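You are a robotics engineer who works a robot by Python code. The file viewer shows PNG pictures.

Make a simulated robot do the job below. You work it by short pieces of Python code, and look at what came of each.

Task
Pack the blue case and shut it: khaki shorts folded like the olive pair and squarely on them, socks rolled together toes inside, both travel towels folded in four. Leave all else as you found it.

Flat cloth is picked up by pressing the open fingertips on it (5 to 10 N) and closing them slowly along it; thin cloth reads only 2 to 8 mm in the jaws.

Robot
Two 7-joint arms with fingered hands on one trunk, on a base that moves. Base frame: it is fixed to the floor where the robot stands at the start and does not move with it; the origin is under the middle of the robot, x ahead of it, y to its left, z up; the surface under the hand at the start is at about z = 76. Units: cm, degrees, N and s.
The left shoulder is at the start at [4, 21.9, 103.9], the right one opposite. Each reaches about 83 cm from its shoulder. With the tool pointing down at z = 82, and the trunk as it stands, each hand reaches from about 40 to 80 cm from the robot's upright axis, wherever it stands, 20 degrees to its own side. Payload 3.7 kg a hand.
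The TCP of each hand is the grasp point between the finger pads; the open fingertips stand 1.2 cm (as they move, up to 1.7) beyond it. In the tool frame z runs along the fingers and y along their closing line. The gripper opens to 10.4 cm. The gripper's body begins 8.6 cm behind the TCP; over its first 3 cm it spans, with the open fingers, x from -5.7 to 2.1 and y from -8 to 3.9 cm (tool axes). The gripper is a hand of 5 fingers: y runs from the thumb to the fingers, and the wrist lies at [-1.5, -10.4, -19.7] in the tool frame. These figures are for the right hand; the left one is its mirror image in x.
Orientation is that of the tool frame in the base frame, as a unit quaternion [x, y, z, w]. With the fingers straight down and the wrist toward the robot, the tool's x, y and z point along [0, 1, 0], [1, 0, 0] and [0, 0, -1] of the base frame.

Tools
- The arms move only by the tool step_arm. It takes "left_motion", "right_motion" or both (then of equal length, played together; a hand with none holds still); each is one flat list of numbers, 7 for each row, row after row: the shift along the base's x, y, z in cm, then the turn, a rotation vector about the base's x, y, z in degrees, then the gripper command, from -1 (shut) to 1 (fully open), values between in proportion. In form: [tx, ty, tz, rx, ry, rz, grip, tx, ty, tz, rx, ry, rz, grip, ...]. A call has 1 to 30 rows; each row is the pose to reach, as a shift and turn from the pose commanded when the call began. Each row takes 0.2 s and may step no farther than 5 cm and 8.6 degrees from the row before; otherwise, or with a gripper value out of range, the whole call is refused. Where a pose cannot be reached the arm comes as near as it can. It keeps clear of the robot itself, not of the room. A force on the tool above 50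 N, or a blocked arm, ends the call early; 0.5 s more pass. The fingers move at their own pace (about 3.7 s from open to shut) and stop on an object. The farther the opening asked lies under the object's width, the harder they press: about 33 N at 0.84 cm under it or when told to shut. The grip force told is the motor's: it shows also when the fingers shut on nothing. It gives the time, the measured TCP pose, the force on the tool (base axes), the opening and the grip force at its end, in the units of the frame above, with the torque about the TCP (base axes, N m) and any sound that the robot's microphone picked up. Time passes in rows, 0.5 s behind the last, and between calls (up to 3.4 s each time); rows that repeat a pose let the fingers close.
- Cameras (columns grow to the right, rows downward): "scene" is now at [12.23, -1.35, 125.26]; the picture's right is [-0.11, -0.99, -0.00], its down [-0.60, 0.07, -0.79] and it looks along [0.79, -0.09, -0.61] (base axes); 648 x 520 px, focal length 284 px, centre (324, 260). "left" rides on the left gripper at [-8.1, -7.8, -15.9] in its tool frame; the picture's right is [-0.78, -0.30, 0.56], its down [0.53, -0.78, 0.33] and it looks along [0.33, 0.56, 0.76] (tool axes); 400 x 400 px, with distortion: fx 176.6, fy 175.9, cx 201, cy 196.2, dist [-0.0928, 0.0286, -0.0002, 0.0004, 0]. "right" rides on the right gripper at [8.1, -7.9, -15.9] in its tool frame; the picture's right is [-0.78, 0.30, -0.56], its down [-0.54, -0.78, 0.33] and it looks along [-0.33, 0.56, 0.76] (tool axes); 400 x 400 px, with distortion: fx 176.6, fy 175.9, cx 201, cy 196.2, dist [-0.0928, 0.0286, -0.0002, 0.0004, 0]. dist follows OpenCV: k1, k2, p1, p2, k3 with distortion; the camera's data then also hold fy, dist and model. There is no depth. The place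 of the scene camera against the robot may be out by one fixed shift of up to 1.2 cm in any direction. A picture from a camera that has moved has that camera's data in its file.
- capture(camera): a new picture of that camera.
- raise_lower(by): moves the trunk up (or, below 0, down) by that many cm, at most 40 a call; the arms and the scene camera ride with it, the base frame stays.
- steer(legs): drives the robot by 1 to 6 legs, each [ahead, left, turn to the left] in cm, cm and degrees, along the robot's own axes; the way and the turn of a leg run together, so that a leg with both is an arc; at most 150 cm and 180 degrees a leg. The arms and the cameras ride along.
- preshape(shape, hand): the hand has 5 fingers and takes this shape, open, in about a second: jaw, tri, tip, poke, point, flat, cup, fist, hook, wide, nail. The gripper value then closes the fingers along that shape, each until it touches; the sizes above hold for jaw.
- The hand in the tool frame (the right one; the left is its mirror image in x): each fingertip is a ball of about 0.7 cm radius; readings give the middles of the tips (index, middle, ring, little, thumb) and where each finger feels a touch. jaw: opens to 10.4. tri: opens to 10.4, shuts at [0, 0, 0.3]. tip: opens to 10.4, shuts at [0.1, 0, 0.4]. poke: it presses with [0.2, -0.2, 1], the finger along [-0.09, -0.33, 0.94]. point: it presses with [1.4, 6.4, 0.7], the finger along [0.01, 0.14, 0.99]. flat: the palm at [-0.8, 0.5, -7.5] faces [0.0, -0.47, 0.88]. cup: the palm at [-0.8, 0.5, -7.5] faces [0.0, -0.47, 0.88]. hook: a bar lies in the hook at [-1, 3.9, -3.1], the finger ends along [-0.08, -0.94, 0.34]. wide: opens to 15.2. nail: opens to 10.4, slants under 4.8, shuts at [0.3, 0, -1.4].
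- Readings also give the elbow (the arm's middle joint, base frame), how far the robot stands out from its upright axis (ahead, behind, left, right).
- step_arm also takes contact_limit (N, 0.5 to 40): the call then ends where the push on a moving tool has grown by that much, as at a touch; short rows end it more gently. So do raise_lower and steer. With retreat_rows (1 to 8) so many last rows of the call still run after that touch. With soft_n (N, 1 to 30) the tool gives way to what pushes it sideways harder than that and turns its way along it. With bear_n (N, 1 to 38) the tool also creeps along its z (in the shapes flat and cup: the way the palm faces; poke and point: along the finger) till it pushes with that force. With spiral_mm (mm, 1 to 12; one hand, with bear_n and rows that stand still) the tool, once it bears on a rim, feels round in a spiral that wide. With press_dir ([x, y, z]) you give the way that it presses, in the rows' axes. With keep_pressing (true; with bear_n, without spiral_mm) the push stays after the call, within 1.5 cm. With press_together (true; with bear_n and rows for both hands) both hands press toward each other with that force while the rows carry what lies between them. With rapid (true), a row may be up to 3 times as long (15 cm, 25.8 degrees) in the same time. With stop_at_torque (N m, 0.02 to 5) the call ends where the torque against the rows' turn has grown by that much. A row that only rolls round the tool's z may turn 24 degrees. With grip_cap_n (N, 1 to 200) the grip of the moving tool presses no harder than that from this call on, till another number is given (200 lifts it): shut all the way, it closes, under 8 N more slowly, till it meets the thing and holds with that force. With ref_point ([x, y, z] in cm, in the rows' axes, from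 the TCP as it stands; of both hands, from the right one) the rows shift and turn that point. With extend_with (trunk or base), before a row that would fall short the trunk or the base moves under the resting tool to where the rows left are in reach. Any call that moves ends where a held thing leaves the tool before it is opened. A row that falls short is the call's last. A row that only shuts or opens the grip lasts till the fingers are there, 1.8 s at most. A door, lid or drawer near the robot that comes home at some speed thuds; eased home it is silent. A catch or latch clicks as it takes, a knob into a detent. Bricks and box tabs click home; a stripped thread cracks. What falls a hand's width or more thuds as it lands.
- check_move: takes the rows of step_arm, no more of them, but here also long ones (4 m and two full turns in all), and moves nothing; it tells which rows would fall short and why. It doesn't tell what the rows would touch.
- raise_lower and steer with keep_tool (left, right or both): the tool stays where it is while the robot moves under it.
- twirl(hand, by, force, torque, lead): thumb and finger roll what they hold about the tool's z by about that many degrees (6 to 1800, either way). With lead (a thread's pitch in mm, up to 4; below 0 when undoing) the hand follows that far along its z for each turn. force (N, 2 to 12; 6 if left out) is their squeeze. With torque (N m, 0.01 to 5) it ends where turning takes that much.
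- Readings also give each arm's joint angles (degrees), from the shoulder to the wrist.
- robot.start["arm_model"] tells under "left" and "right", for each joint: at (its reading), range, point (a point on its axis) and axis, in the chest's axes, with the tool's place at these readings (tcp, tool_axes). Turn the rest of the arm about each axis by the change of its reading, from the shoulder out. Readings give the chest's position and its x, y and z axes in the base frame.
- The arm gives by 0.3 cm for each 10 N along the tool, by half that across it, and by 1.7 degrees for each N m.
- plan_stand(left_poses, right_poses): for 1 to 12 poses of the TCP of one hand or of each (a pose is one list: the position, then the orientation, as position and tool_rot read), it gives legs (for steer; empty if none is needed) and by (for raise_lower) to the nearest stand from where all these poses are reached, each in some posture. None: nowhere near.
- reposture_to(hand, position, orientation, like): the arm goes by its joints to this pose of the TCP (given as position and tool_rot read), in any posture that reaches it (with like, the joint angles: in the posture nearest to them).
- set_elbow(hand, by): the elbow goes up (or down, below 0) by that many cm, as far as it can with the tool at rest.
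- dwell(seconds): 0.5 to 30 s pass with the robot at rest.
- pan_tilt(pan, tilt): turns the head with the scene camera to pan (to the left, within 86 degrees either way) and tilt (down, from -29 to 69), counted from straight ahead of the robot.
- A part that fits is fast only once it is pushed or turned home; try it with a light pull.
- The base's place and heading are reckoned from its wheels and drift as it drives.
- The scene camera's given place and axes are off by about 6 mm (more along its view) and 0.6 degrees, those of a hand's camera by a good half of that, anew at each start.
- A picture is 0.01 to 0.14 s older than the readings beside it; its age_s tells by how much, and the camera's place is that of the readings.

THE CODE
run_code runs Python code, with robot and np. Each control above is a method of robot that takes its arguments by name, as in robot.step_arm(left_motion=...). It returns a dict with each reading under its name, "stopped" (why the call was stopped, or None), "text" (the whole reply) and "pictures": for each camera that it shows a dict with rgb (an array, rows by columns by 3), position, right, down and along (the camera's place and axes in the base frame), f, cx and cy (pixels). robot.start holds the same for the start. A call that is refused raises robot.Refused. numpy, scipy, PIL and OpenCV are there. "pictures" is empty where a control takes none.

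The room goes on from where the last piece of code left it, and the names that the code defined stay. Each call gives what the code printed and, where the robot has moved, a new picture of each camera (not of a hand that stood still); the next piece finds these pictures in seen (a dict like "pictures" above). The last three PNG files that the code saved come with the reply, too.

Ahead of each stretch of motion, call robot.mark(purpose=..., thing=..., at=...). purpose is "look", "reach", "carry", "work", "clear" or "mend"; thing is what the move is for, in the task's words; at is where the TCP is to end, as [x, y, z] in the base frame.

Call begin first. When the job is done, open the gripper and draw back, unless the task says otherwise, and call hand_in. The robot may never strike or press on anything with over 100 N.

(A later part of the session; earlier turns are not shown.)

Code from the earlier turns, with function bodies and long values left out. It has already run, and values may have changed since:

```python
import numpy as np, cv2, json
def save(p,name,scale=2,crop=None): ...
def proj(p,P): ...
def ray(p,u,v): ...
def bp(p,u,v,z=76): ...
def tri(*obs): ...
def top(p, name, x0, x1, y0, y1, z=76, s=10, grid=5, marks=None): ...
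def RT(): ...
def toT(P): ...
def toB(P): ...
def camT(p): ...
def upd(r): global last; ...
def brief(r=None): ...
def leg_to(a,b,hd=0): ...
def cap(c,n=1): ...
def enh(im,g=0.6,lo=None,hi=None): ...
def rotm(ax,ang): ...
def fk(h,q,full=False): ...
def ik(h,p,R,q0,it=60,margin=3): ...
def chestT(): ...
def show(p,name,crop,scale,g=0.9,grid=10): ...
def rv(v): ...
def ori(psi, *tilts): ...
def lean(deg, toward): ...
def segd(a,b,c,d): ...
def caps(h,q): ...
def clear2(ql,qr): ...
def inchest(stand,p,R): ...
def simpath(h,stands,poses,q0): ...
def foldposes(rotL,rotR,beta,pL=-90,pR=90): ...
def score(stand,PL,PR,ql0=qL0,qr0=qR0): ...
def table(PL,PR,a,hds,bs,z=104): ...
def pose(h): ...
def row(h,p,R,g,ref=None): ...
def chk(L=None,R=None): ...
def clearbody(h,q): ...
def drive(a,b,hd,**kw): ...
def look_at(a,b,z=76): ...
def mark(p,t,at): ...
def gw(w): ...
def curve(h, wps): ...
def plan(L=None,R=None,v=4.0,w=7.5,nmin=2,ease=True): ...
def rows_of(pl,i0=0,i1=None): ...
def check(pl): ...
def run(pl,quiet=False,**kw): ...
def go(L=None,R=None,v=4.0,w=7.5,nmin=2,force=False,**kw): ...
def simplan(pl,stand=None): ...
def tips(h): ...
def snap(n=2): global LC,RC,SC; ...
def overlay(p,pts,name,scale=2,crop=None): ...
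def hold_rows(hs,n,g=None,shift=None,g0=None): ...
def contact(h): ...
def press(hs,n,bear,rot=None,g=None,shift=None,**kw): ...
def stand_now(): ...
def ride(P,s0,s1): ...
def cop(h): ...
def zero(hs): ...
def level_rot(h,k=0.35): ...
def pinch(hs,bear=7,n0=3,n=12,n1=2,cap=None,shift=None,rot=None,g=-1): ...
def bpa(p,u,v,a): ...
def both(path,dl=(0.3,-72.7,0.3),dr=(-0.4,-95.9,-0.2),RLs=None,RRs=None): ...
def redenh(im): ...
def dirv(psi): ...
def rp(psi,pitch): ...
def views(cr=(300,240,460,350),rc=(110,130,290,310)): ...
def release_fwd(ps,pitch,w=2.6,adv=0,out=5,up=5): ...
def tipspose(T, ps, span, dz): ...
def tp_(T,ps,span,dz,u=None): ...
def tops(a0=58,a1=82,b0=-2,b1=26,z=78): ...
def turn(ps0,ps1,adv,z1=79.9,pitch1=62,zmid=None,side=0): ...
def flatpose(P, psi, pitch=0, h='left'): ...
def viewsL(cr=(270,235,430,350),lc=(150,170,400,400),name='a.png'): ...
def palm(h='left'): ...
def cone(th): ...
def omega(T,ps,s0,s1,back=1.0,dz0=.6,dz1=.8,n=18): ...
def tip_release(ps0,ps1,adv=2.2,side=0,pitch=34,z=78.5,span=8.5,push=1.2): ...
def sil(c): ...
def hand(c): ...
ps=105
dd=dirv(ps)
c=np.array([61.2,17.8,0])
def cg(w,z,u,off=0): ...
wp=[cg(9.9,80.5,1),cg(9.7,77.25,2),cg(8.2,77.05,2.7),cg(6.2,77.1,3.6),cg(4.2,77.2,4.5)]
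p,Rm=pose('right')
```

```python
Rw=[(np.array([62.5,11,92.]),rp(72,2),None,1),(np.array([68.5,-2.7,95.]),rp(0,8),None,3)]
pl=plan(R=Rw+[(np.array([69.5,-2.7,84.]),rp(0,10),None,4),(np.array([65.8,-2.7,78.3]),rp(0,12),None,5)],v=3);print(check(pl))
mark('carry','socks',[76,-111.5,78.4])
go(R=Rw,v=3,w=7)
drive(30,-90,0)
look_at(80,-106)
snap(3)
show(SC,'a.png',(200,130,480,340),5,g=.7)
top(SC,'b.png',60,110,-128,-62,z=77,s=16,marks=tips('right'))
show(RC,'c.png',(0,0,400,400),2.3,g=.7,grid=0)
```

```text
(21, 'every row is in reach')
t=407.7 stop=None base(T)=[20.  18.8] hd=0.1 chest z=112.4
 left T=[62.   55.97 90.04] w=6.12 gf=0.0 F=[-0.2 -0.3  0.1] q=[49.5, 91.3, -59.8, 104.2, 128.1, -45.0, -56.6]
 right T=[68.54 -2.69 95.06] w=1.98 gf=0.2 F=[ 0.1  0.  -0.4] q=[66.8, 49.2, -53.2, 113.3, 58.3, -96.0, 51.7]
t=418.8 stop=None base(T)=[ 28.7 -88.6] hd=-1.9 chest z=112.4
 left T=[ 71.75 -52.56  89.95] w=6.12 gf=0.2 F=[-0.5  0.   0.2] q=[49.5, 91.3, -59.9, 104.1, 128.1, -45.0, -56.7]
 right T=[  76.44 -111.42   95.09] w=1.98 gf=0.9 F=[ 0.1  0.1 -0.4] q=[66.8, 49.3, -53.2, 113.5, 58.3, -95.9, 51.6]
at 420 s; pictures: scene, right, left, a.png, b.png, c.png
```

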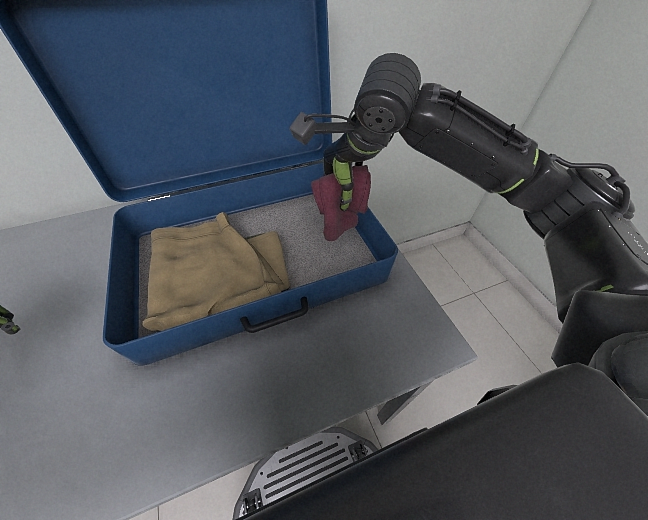

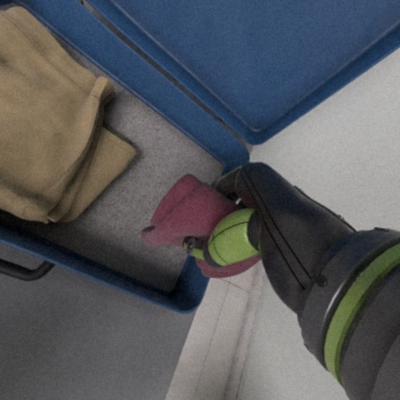

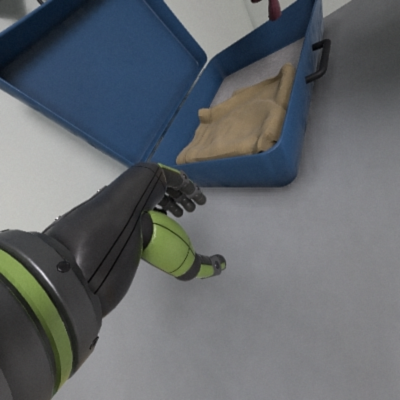

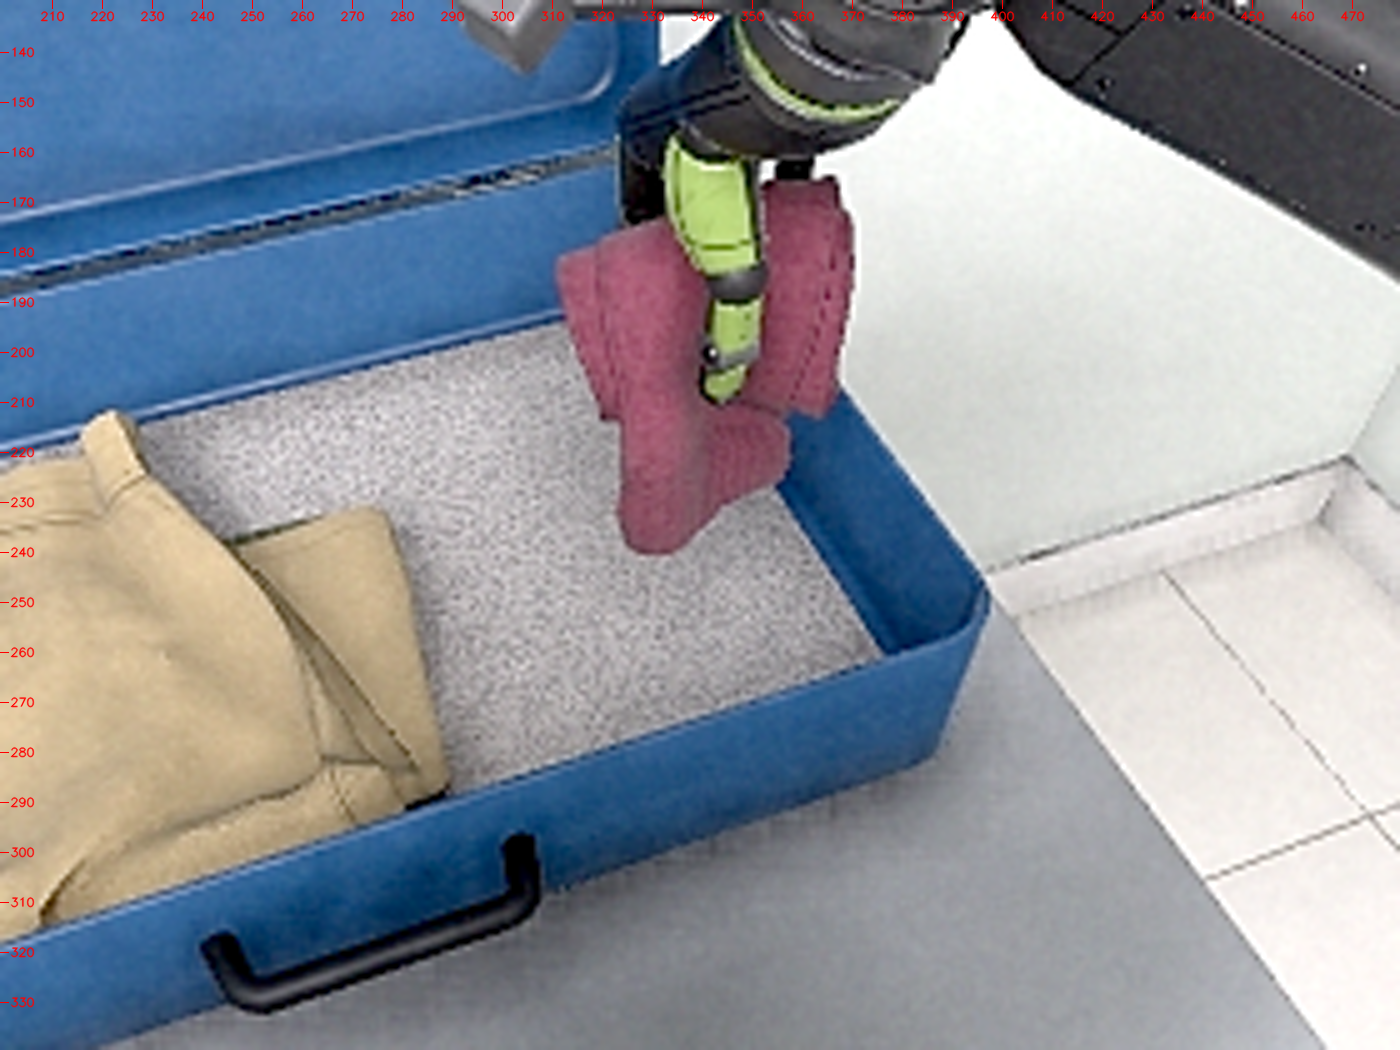

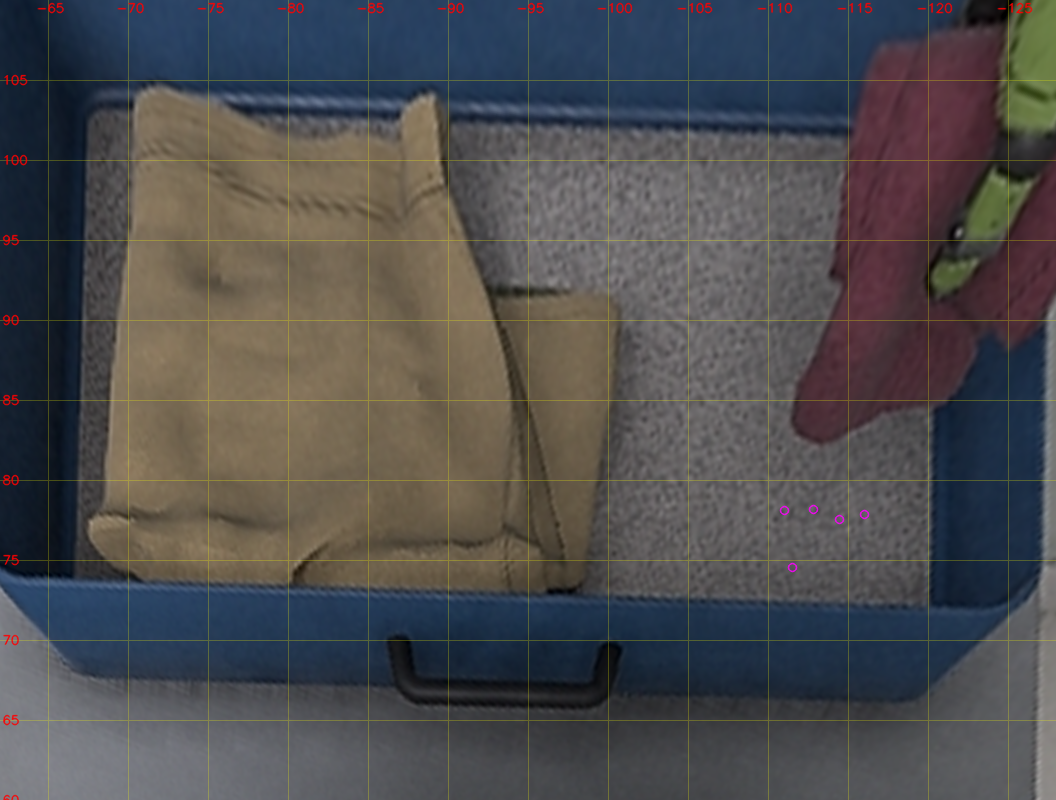

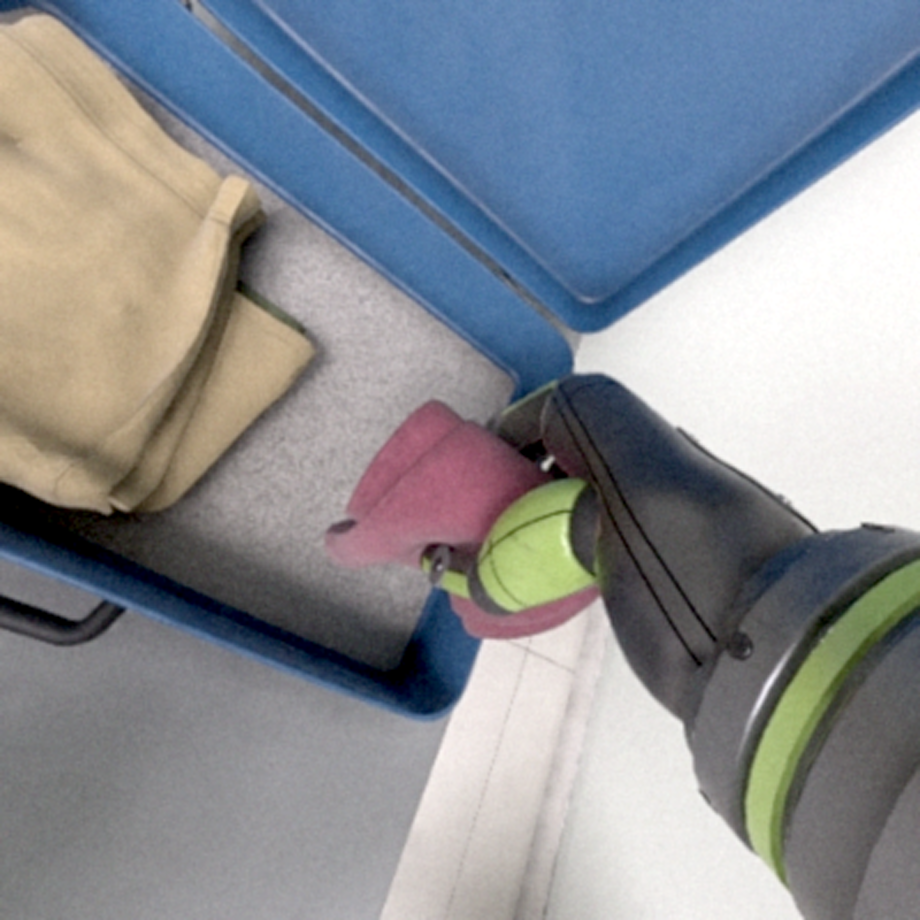

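```python
B=-111.3
wp=[(np.array([80.3,B,88.]),rp(-1,-10),None,1),(np.array([81.2,B,83.6]),rp(-1,-18),None,1.9),(np.array([79.2,B,81.3]),rp(-1,-14),None,2.8),(np.array([76.6,B,79.6]),rp(-1,-3),None,3.8),(np.array([75.0,B,78.6]),rp(-1,6),None,4.6)]
mark('carry','socks',wp[-1][0])
go(R=wp,v=1.3,w=5,contact_limit=6)
snap(3)
show(SC,'a.png',(250,170,420,310),7,g=.7)
show(RC,'c.png',(90,110,310,330),4.5,g=.7,grid=0)
```

```text
t=429.2 stop=None base(T)=[ 28.7 -88.6] hd=-1.9 chest z=112.5
 left T=[ 71.79 -52.79  90.  ] w=6.12 gf=0.0 F=[-0.5 -0.1 -0.1] q=[49.5, 91.2, -59.8, 104.1, 128.1, -45.0, -56.7]
 right T=[  74.98 -111.31   78.62] w=1.98 gf=0.4 F=[ 0.3 -0.  -0.3] q=[46.3, 51.7, -60.9, 113.2, 38.7, -74.4, 55.8]
at 435 s; pictures: scene, right, a.png, c.png
```

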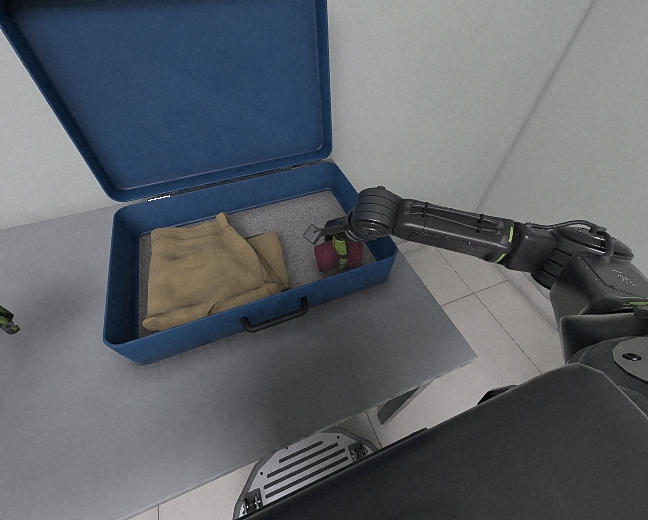

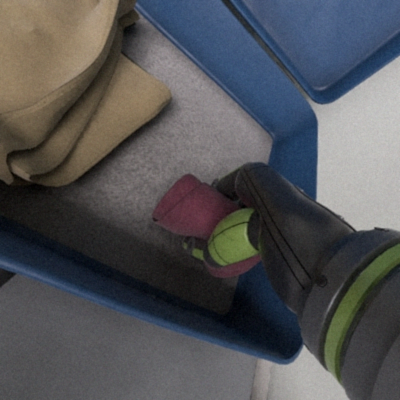

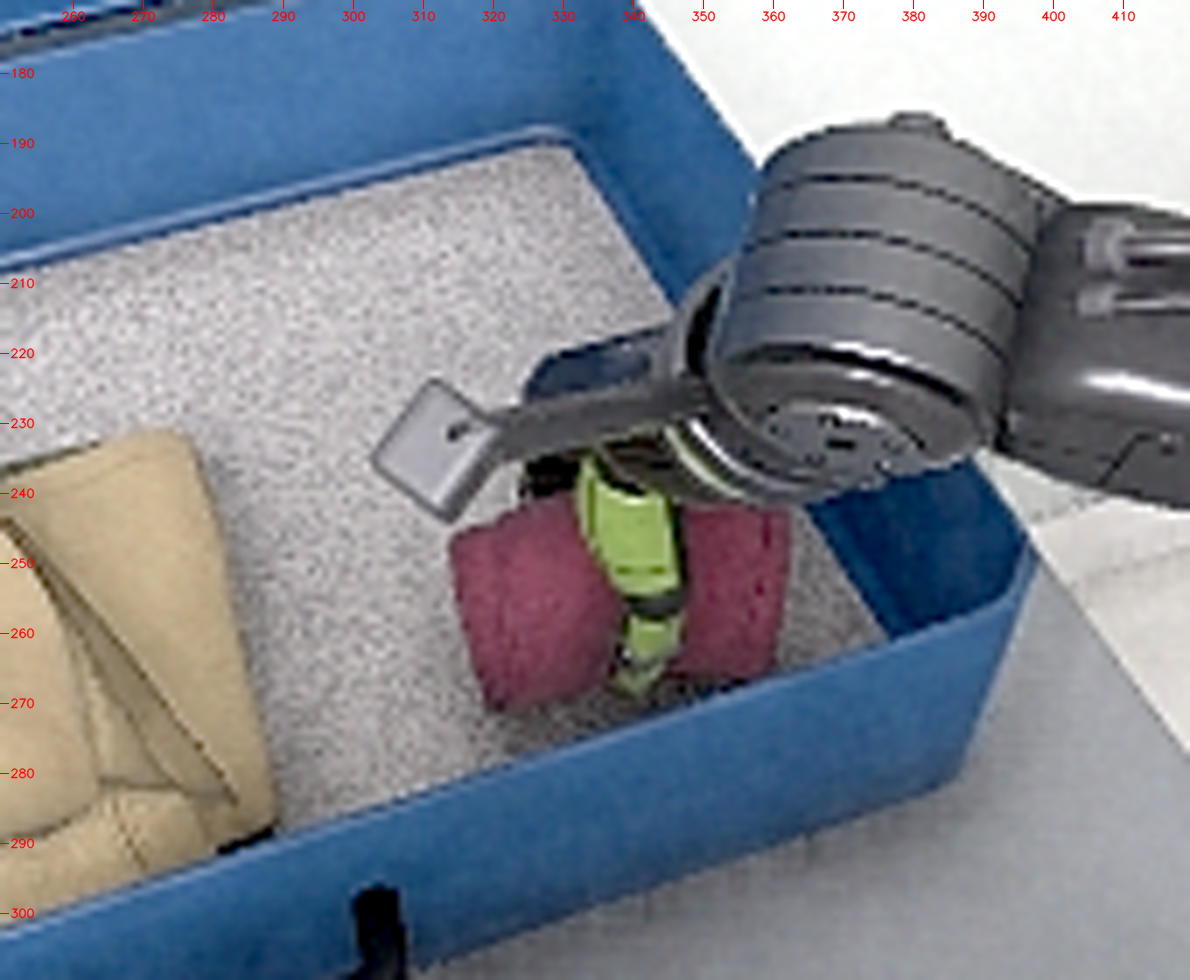

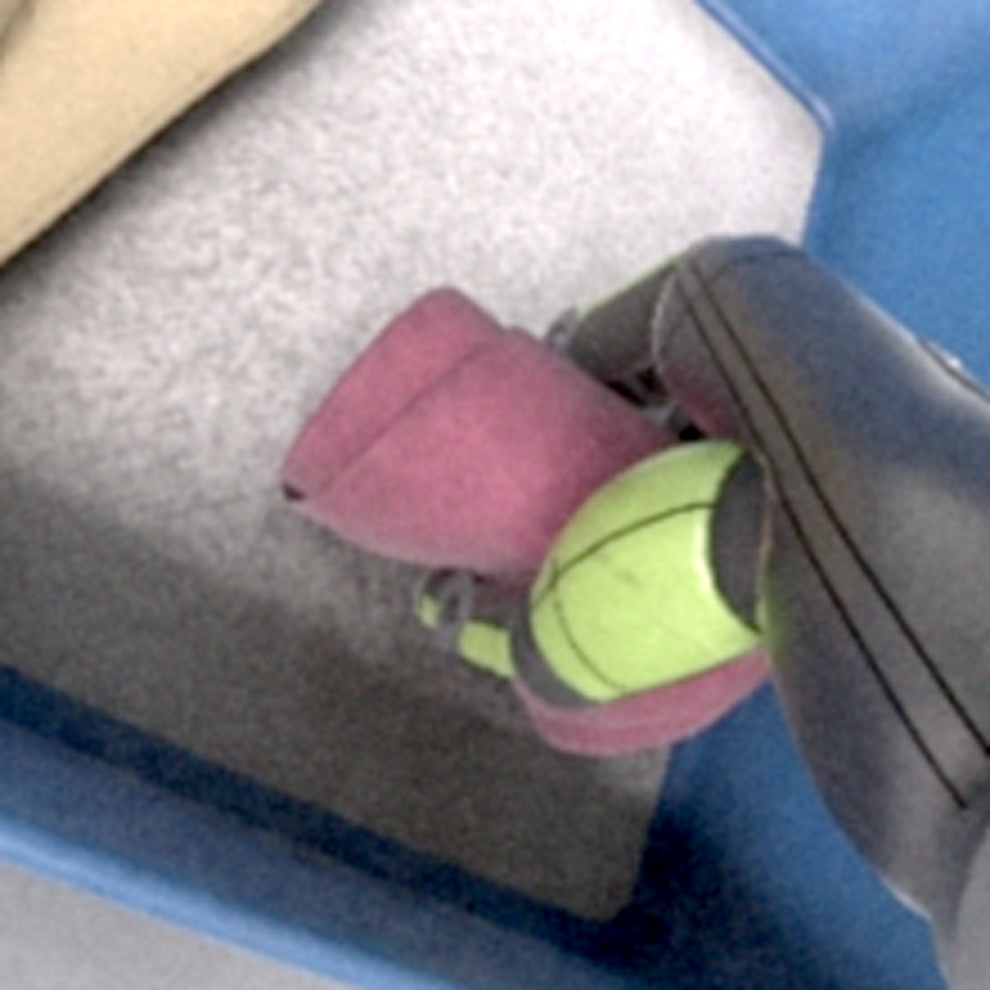

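```python
p,Rm=pose('right')
R1=rp(-1,9)
wp=[(p+[-.3,0,-.45],R1,gw(2.4),.7),(p+[.7,0,-.3],R1,gw(4.8),1.8),(p+[1.5,0,.1],R1,gw(7.2),2.9),(p+[1.6,0,2.5],R1,gw(8.8),3.7),(p+[1.6,0,8],rp(-1,6),gw(9.2),4.6),(np.array([74,-110,95.]),rp(0,0),gw(7),5.6)]
mark('clear','socks',wp[-1][0])
go(R=wp,v=2.2,w=5,nmin=18)
snap(3)
show(SC,'a.png',(250,190,410,310),8,g=.7)
u,v=proj(RC,np.array([75,-112,79.])).astype(int);show(RC,'c.png',(max(u-60,0),v-60,u+60,v+60),8,g=.7,grid=0)
top(SC,'b.png',60,110,-128,-62,z=79,s=16)
```

```text
t=441.1 stop=None base(T)=[ 28.7 -88.6] hd=-1.9 chest z=112.4
 left T=[ 71.79 -52.8   90.01] w=6.12 gf=0.1 F=[-0.3 -0.1 -0.2] q=[49.5, 91.2, -59.8, 104.1, 128.1, -45.0, -56.6]
 right T=[  74.02 -110.02   94.98] w=6.92 gf=0.0 F=[-0.2  0.2 -0.4] q=[63.8, 52.6, -53.7, 125.6, 51.8, -93.4, 58.3]
at 441 s; pictures: scene, right, a.png, c.png, b.png
```

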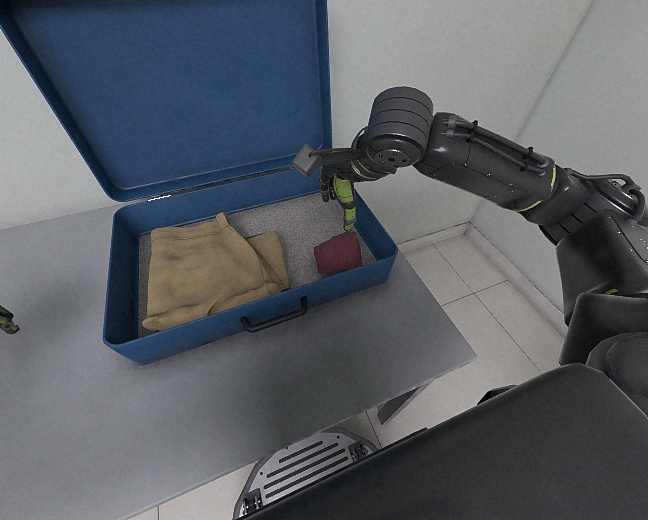

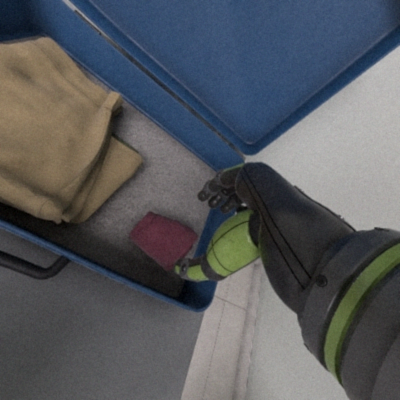

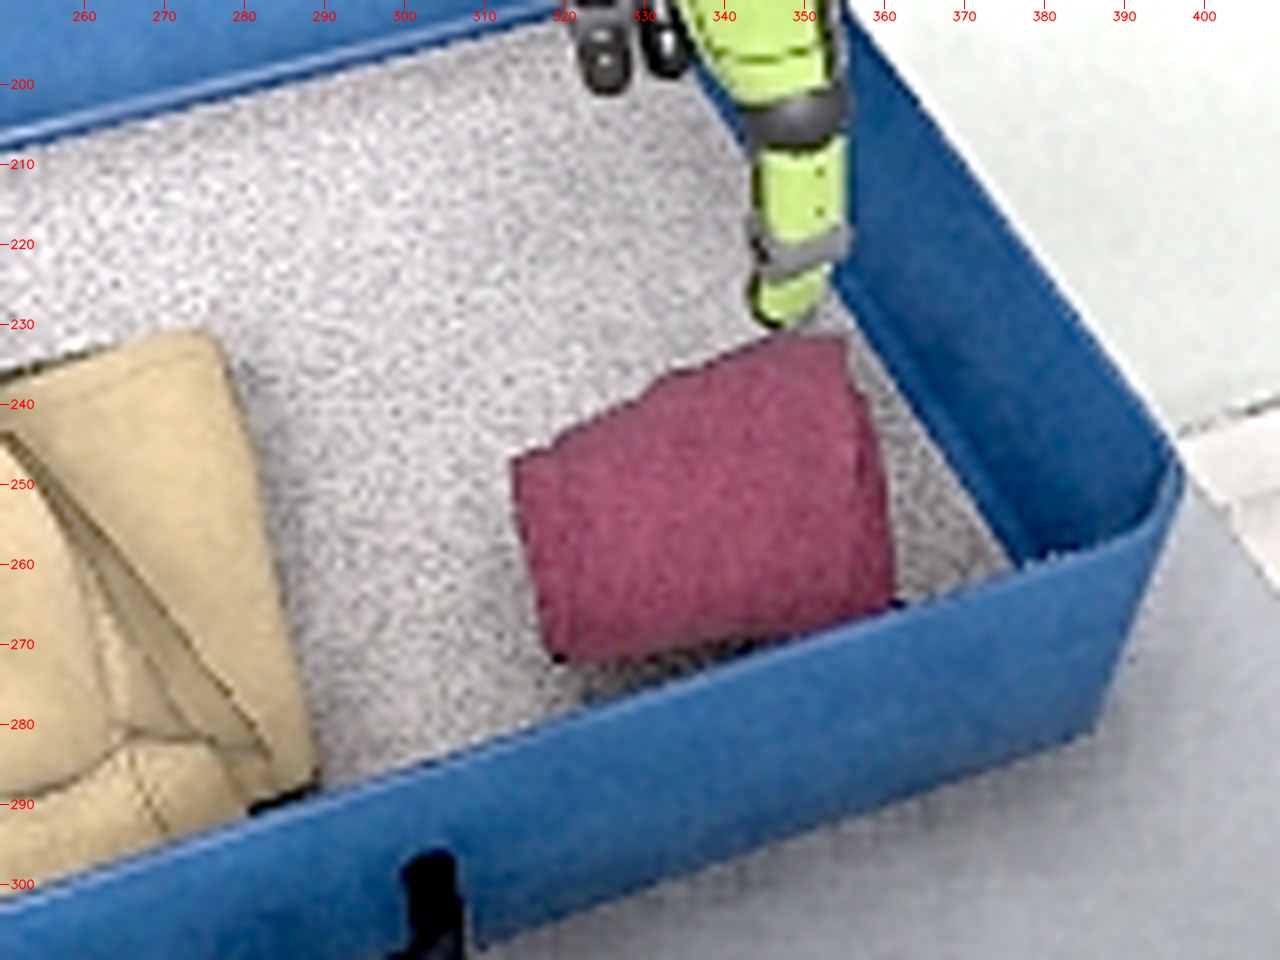

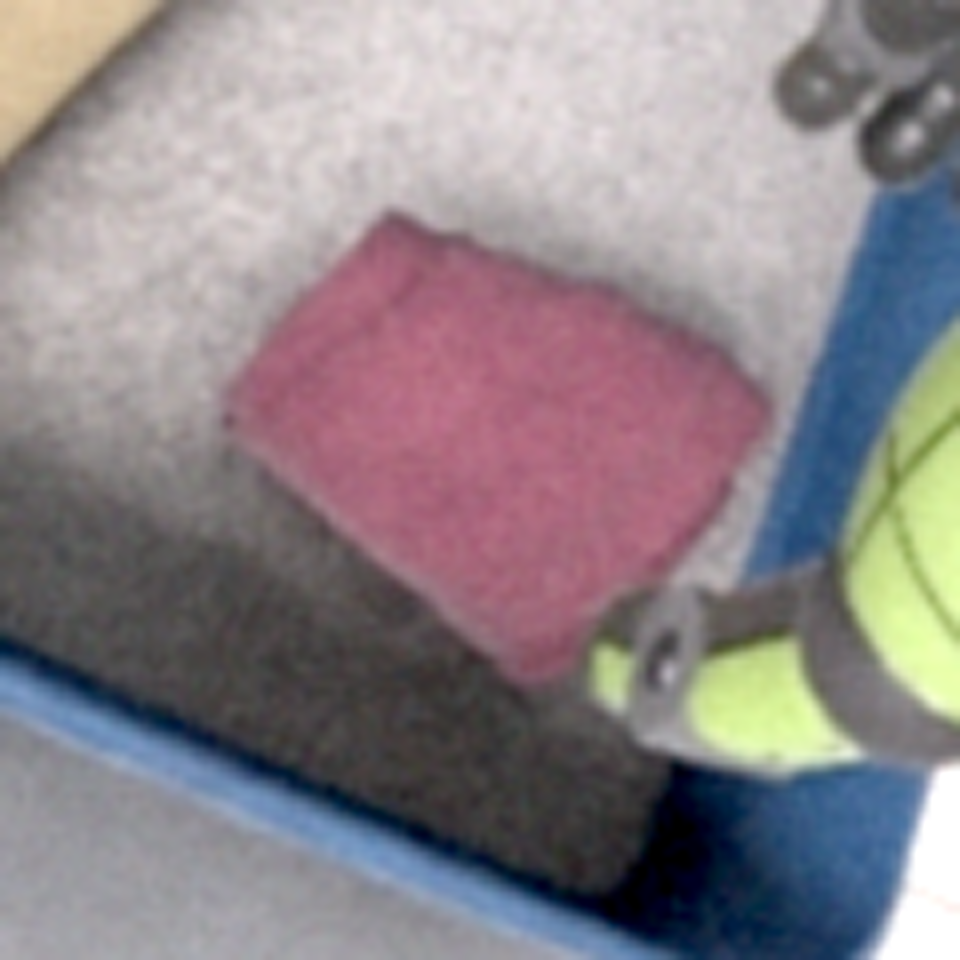

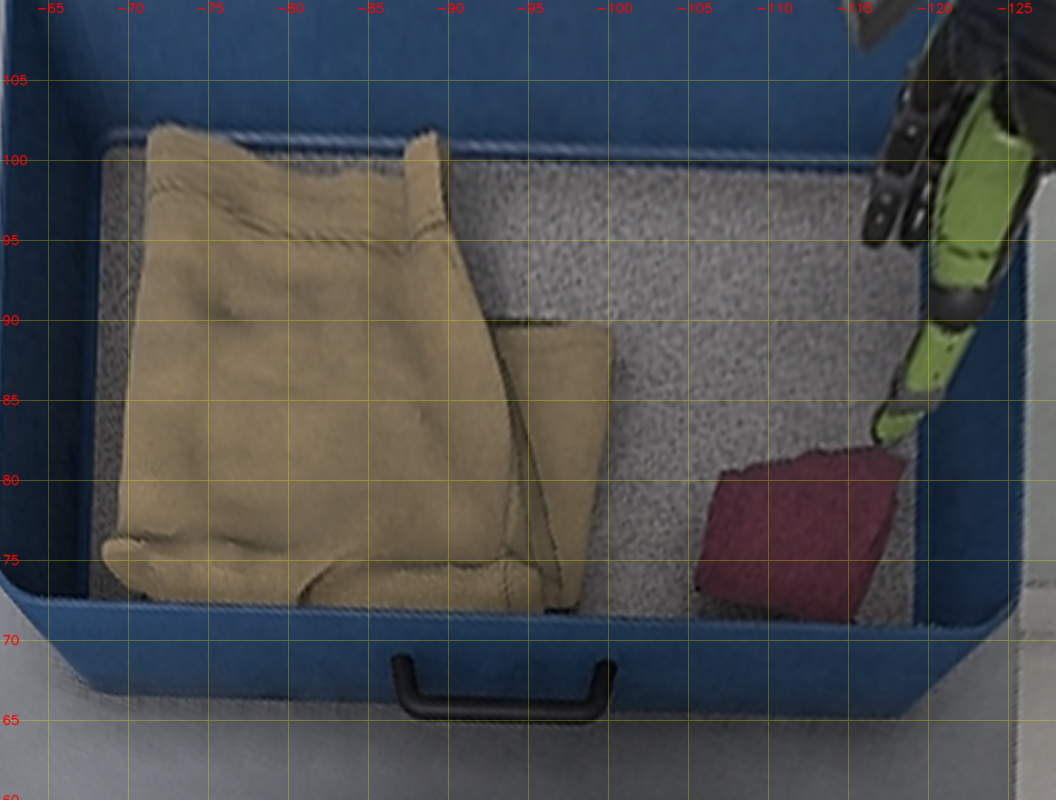

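```python
mark('reach','white travel towel',[95,2,85])
drive(33,2,0)
look_at(98,14)
snap(4)
show(SC,'a.png',(200,180,420,320),7,g=.9)
top(SC,'b.png',80,125,-10,58,z=78,s=20)
```

```text
t=446.3 stop=None base(T)=[32.4  1.8] hd=-0.2 chest z=112.4
 left T=[74.37 38.82 90.05] w=6.12 gf=0.1 F=[-0.3  0.2 -0.1] q=[49.6, 91.2, -59.8, 104.2, 128.0, -45.0, -56.5]
 right T=[ 78.34 -18.31  95.  ] w=6.92 gf=0.1 F=[-0.1  0.1 -0.2] q=[63.8, 52.7, -53.7, 125.7, 51.9, -93.5, 58.3]
at 448 s; pictures: scene, right, left, a.png, b.png
```

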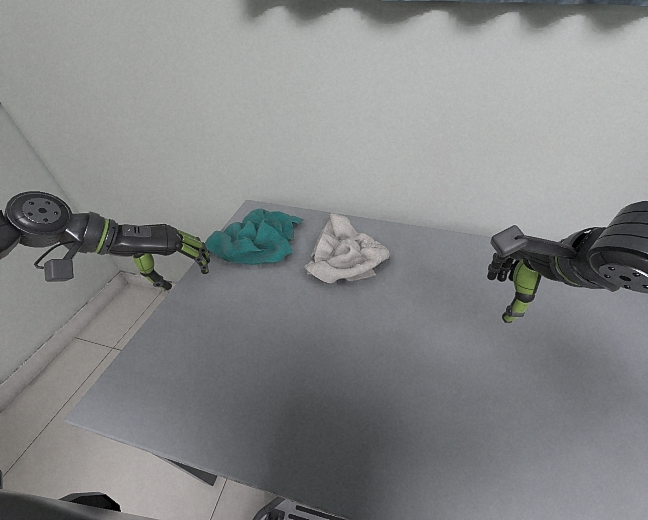

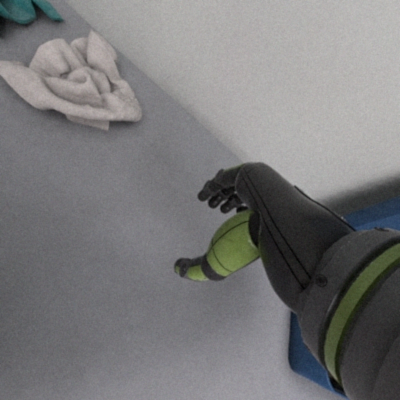

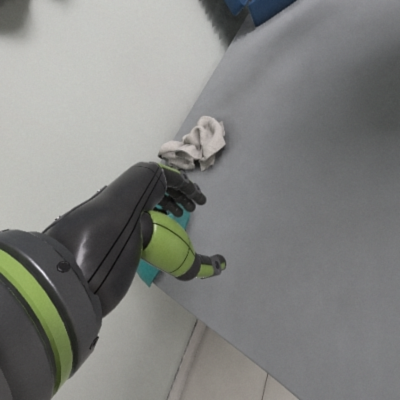

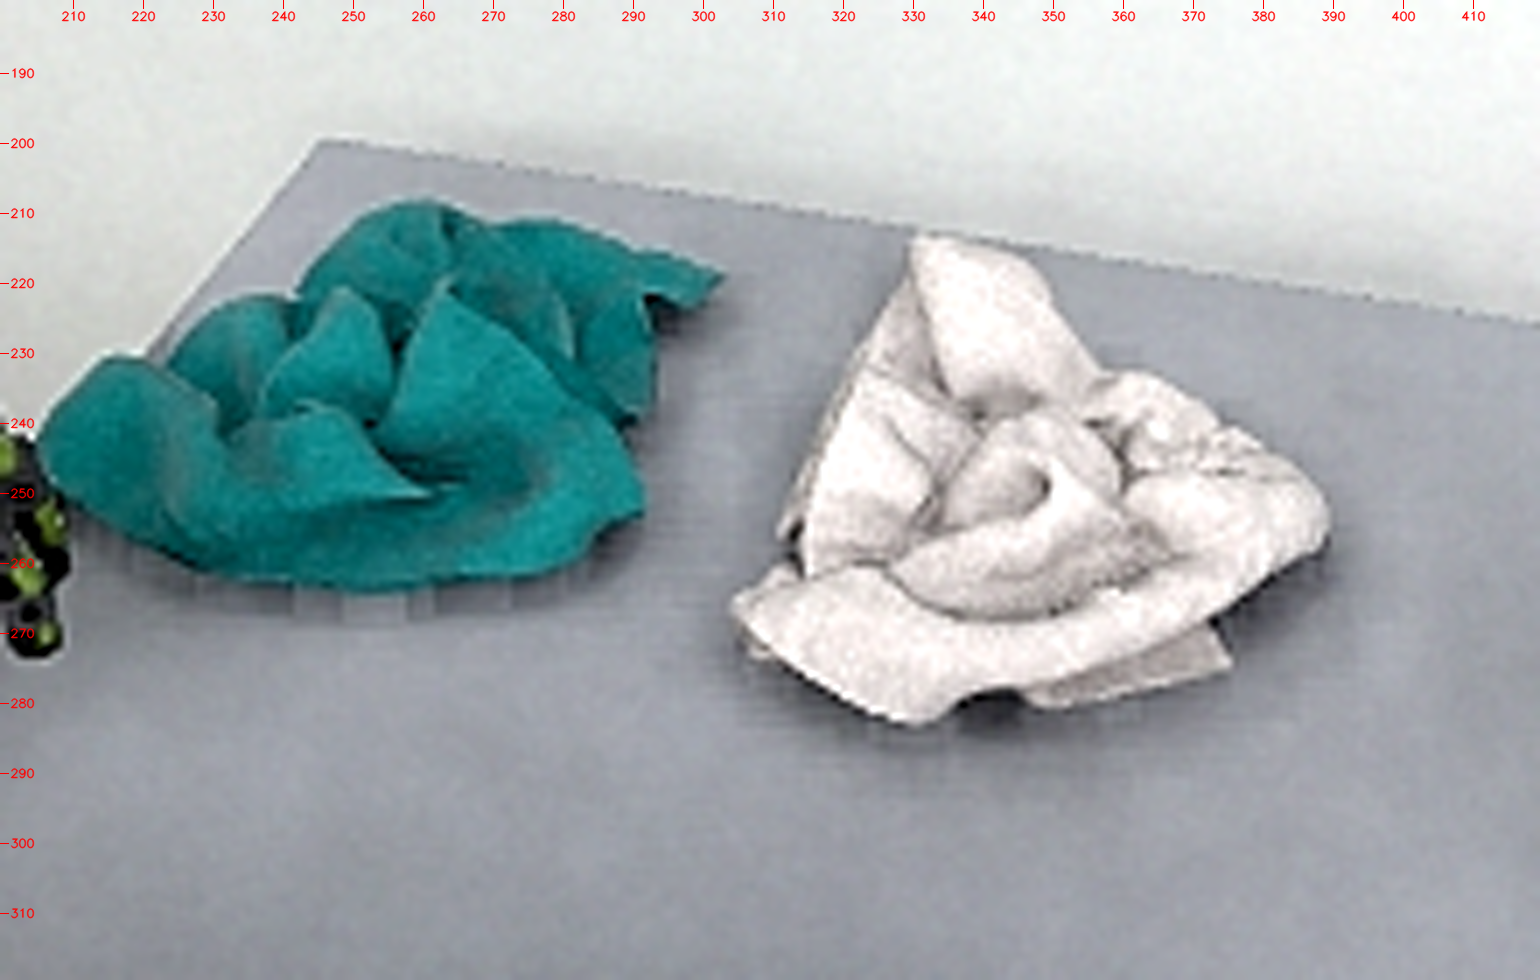

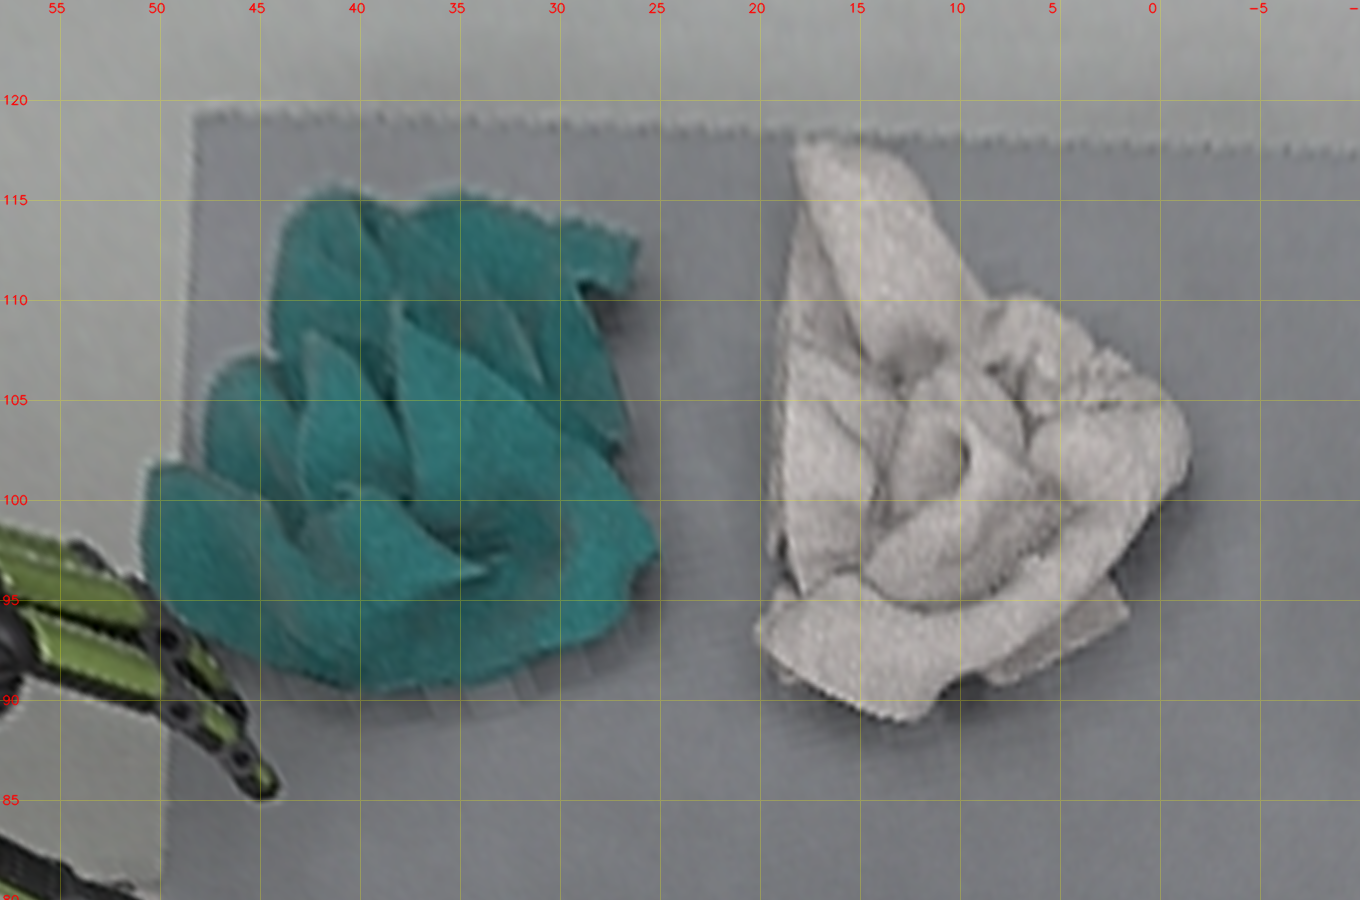

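```python
def wenh(im,lo=None,hi=None,mask=None):
    f=im.astype(float);g=f.mean(-1)
    lo=np.percentile(g,2) if lo is None else lo;hi=np.percentile(g,99.7) if hi is None else hi
    return (np.clip((f-lo)/(hi-lo),0,1)**1.3*255).astype(np.uint8)
def zoom(c,name,crop,s,grid=10,sharp=1.0):
    x0,y0,x1,y1=crop;im=c['rgb'][y0:y1,x0:x1].astype(np.float32)
    im=np.clip(im+sharp*(im-cv2.GaussianBlur(im,(0,0),1.3)),0,255)
    d=dict(c);full=c['rgb'].copy();full[y0:y1,x0:x1]=wenh(im);d['rgb']=full
    return show(d,name,crop,s,g=0,grid=grid)
snap(8)
zoom(RC,'a.png',(0,15,160,145),8);zoom(LC,'b.png',(148,105,238,185),11);zoom(SC,'c.png',(295,203,400,293),11,sharp=.3);
```

```text
at 448 s; pictures: a.png, b.png, c.png
```

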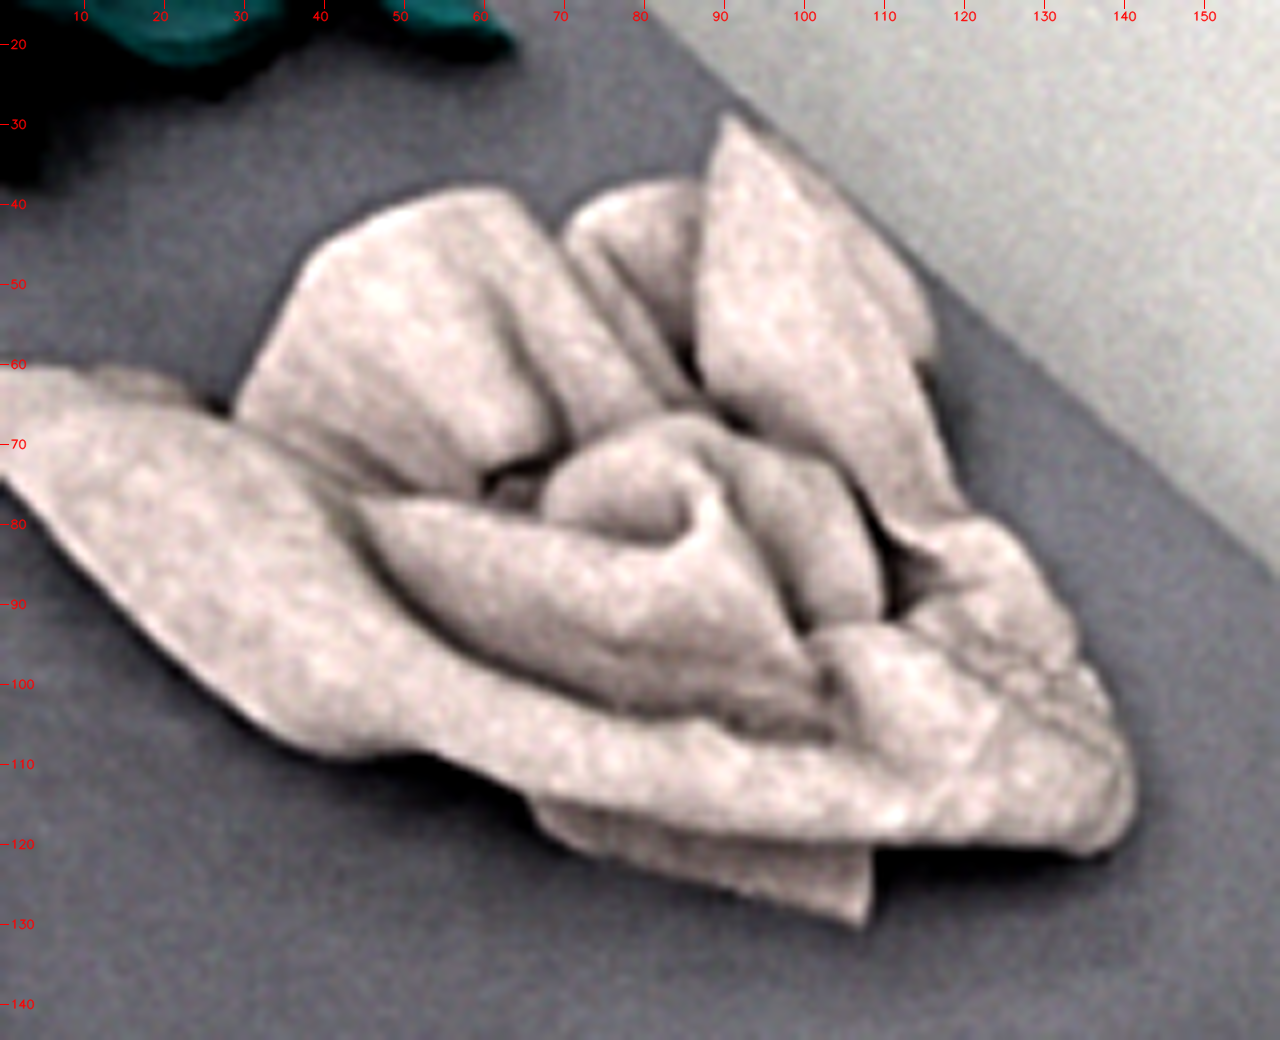

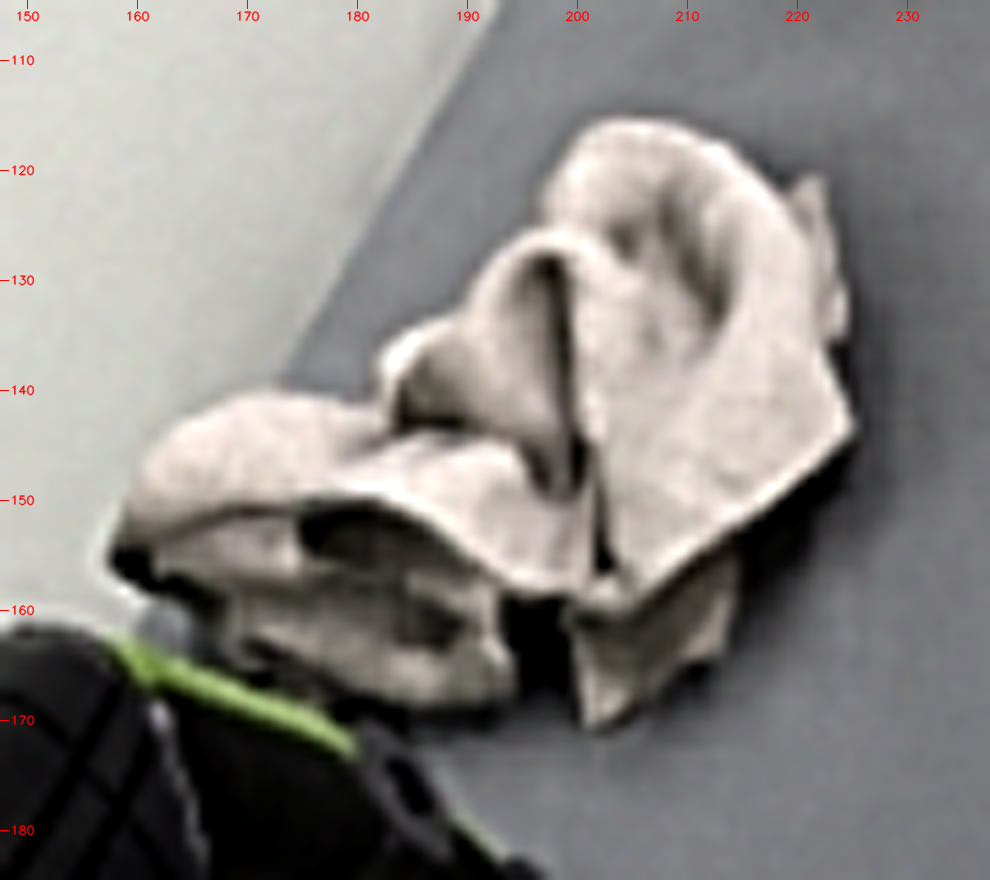

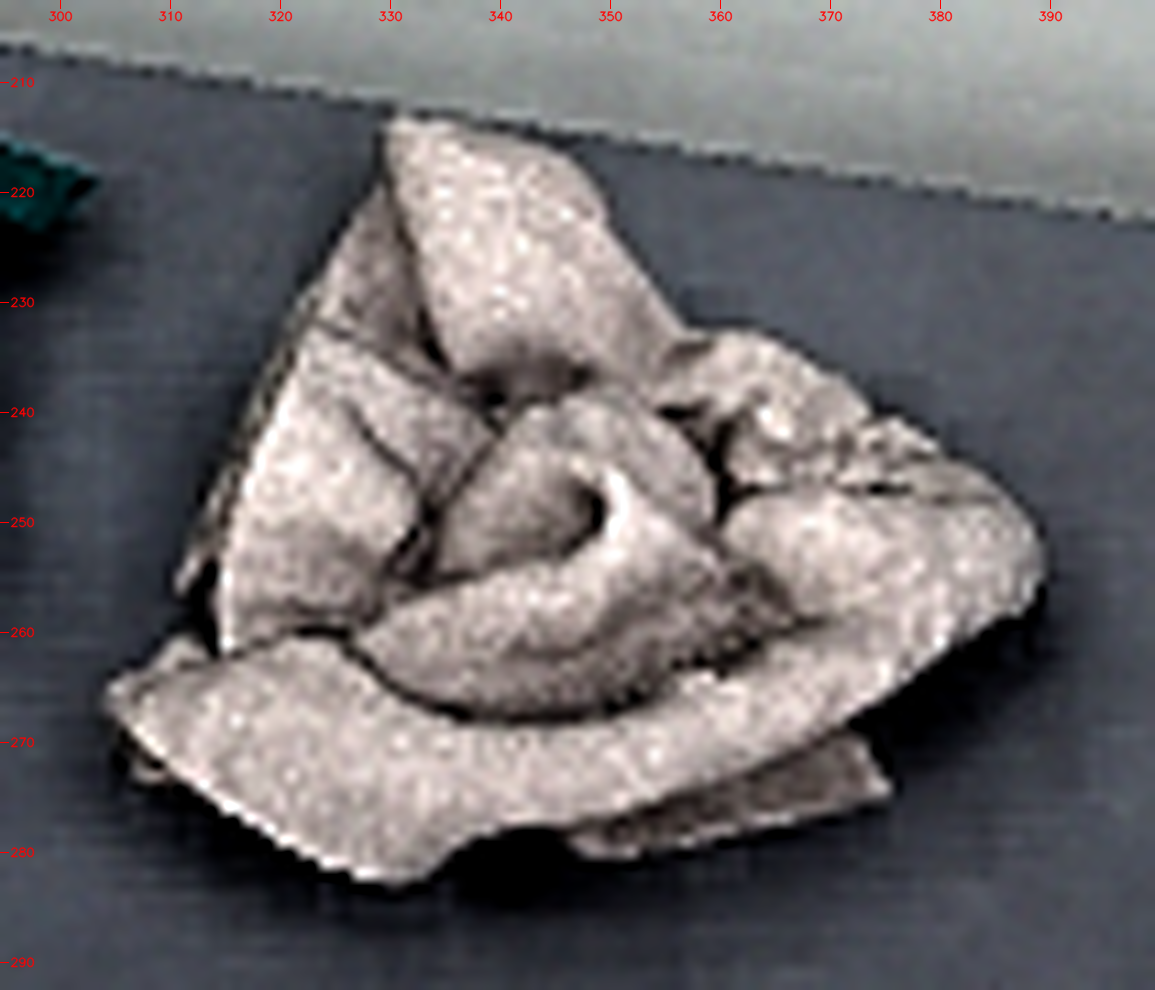

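```python
def Z(crop,s,x,y): return (crop[0]+x/s-.5,crop[1]+y/s-.5)
cR,cL,cS=(0,15),(148,105),(295,203)
def T3(**k):
    o=[]
    if 'S' in k:o.append((SC,*Z(cS,11,*k['S'])))
    if 'R' in k:o.append((RC,*Z(cR,8,*k['R'])))
    if 'L' in k:o.append((LC,*Z(cL,11,*k['L'])))
    X,e=tri(*o);print(np.round(X,1),e);return X
T3(S=(893,795),R=(866,929),L=(815,175))
T3(S=(575,850),R=(560,845),L=(845,335))
T3(S=(865,735),R=(875,845))
T3(S=(400,880),R=(350,755),L=(857,428))
T3(S=(1040,570),R=(1125,830))
T3(S=(610,475),R=(705,480),L=(550,232))
T3(S=(398,120),R=(728,115),L=(110,560))
for u,v in [(893,795),(575,850),(865,735),(700,795)]:print(np.round(bp(SC,*Z(cS,11,u,v),76.1),1))
for u,v in [(866,929),(560,845),(875,845),(700,840)]:print(np.round(bp(RC,*Z(cR,8,u,v),76.1),1))
print(np.round(bp(LC,*Z(cL,11,595,730),76.1),1),np.round(bp(LC,*Z(cL,11,815,175),76.1),1))
```

```text
[95.5  1.2 76.9] [[0.8, -0.7], [-0.3, -1.4], [1.3, 0.4]]
[92.4  8.  76.4] [[2.4, 0.1], [-2.3, -2.6], [0.6, 0.9]]
[97.4  2.3 76.9] [[-0.1, -1.0], [-0.4, 1.2]]
[90.6 11.8 76.6] [[2.5, -0.4], [-3.4, -1.2], [-0.1, 1.0]]
[104.7  -1.6  76.1] [[-0.0, -0.3], [-0.1, 0.3]]
[98.   8.7 83.1] [[1.3, 0.4], [-1.9, 0.6], [-1.4, 0.1]]
[111.3  17.1  82.6] [[-0.9, 0.1], [1.4, -2.1], [1.6, 0.2]]
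[96.   1.4 76.1]
[92.6  8.6 76.1]
[97.8  2.2 76.1]
[94.9  5.9 76.1]
[95.8  1.3 76.1]
[92.4  7.5 76.1]
[98.4  2.8 76.1]
[95.   5.6 76.1]
[96.  19.9 76.1] [97.3 -0.5 76.1]
at 448 s; pictures: none, as the robot has not moved
```

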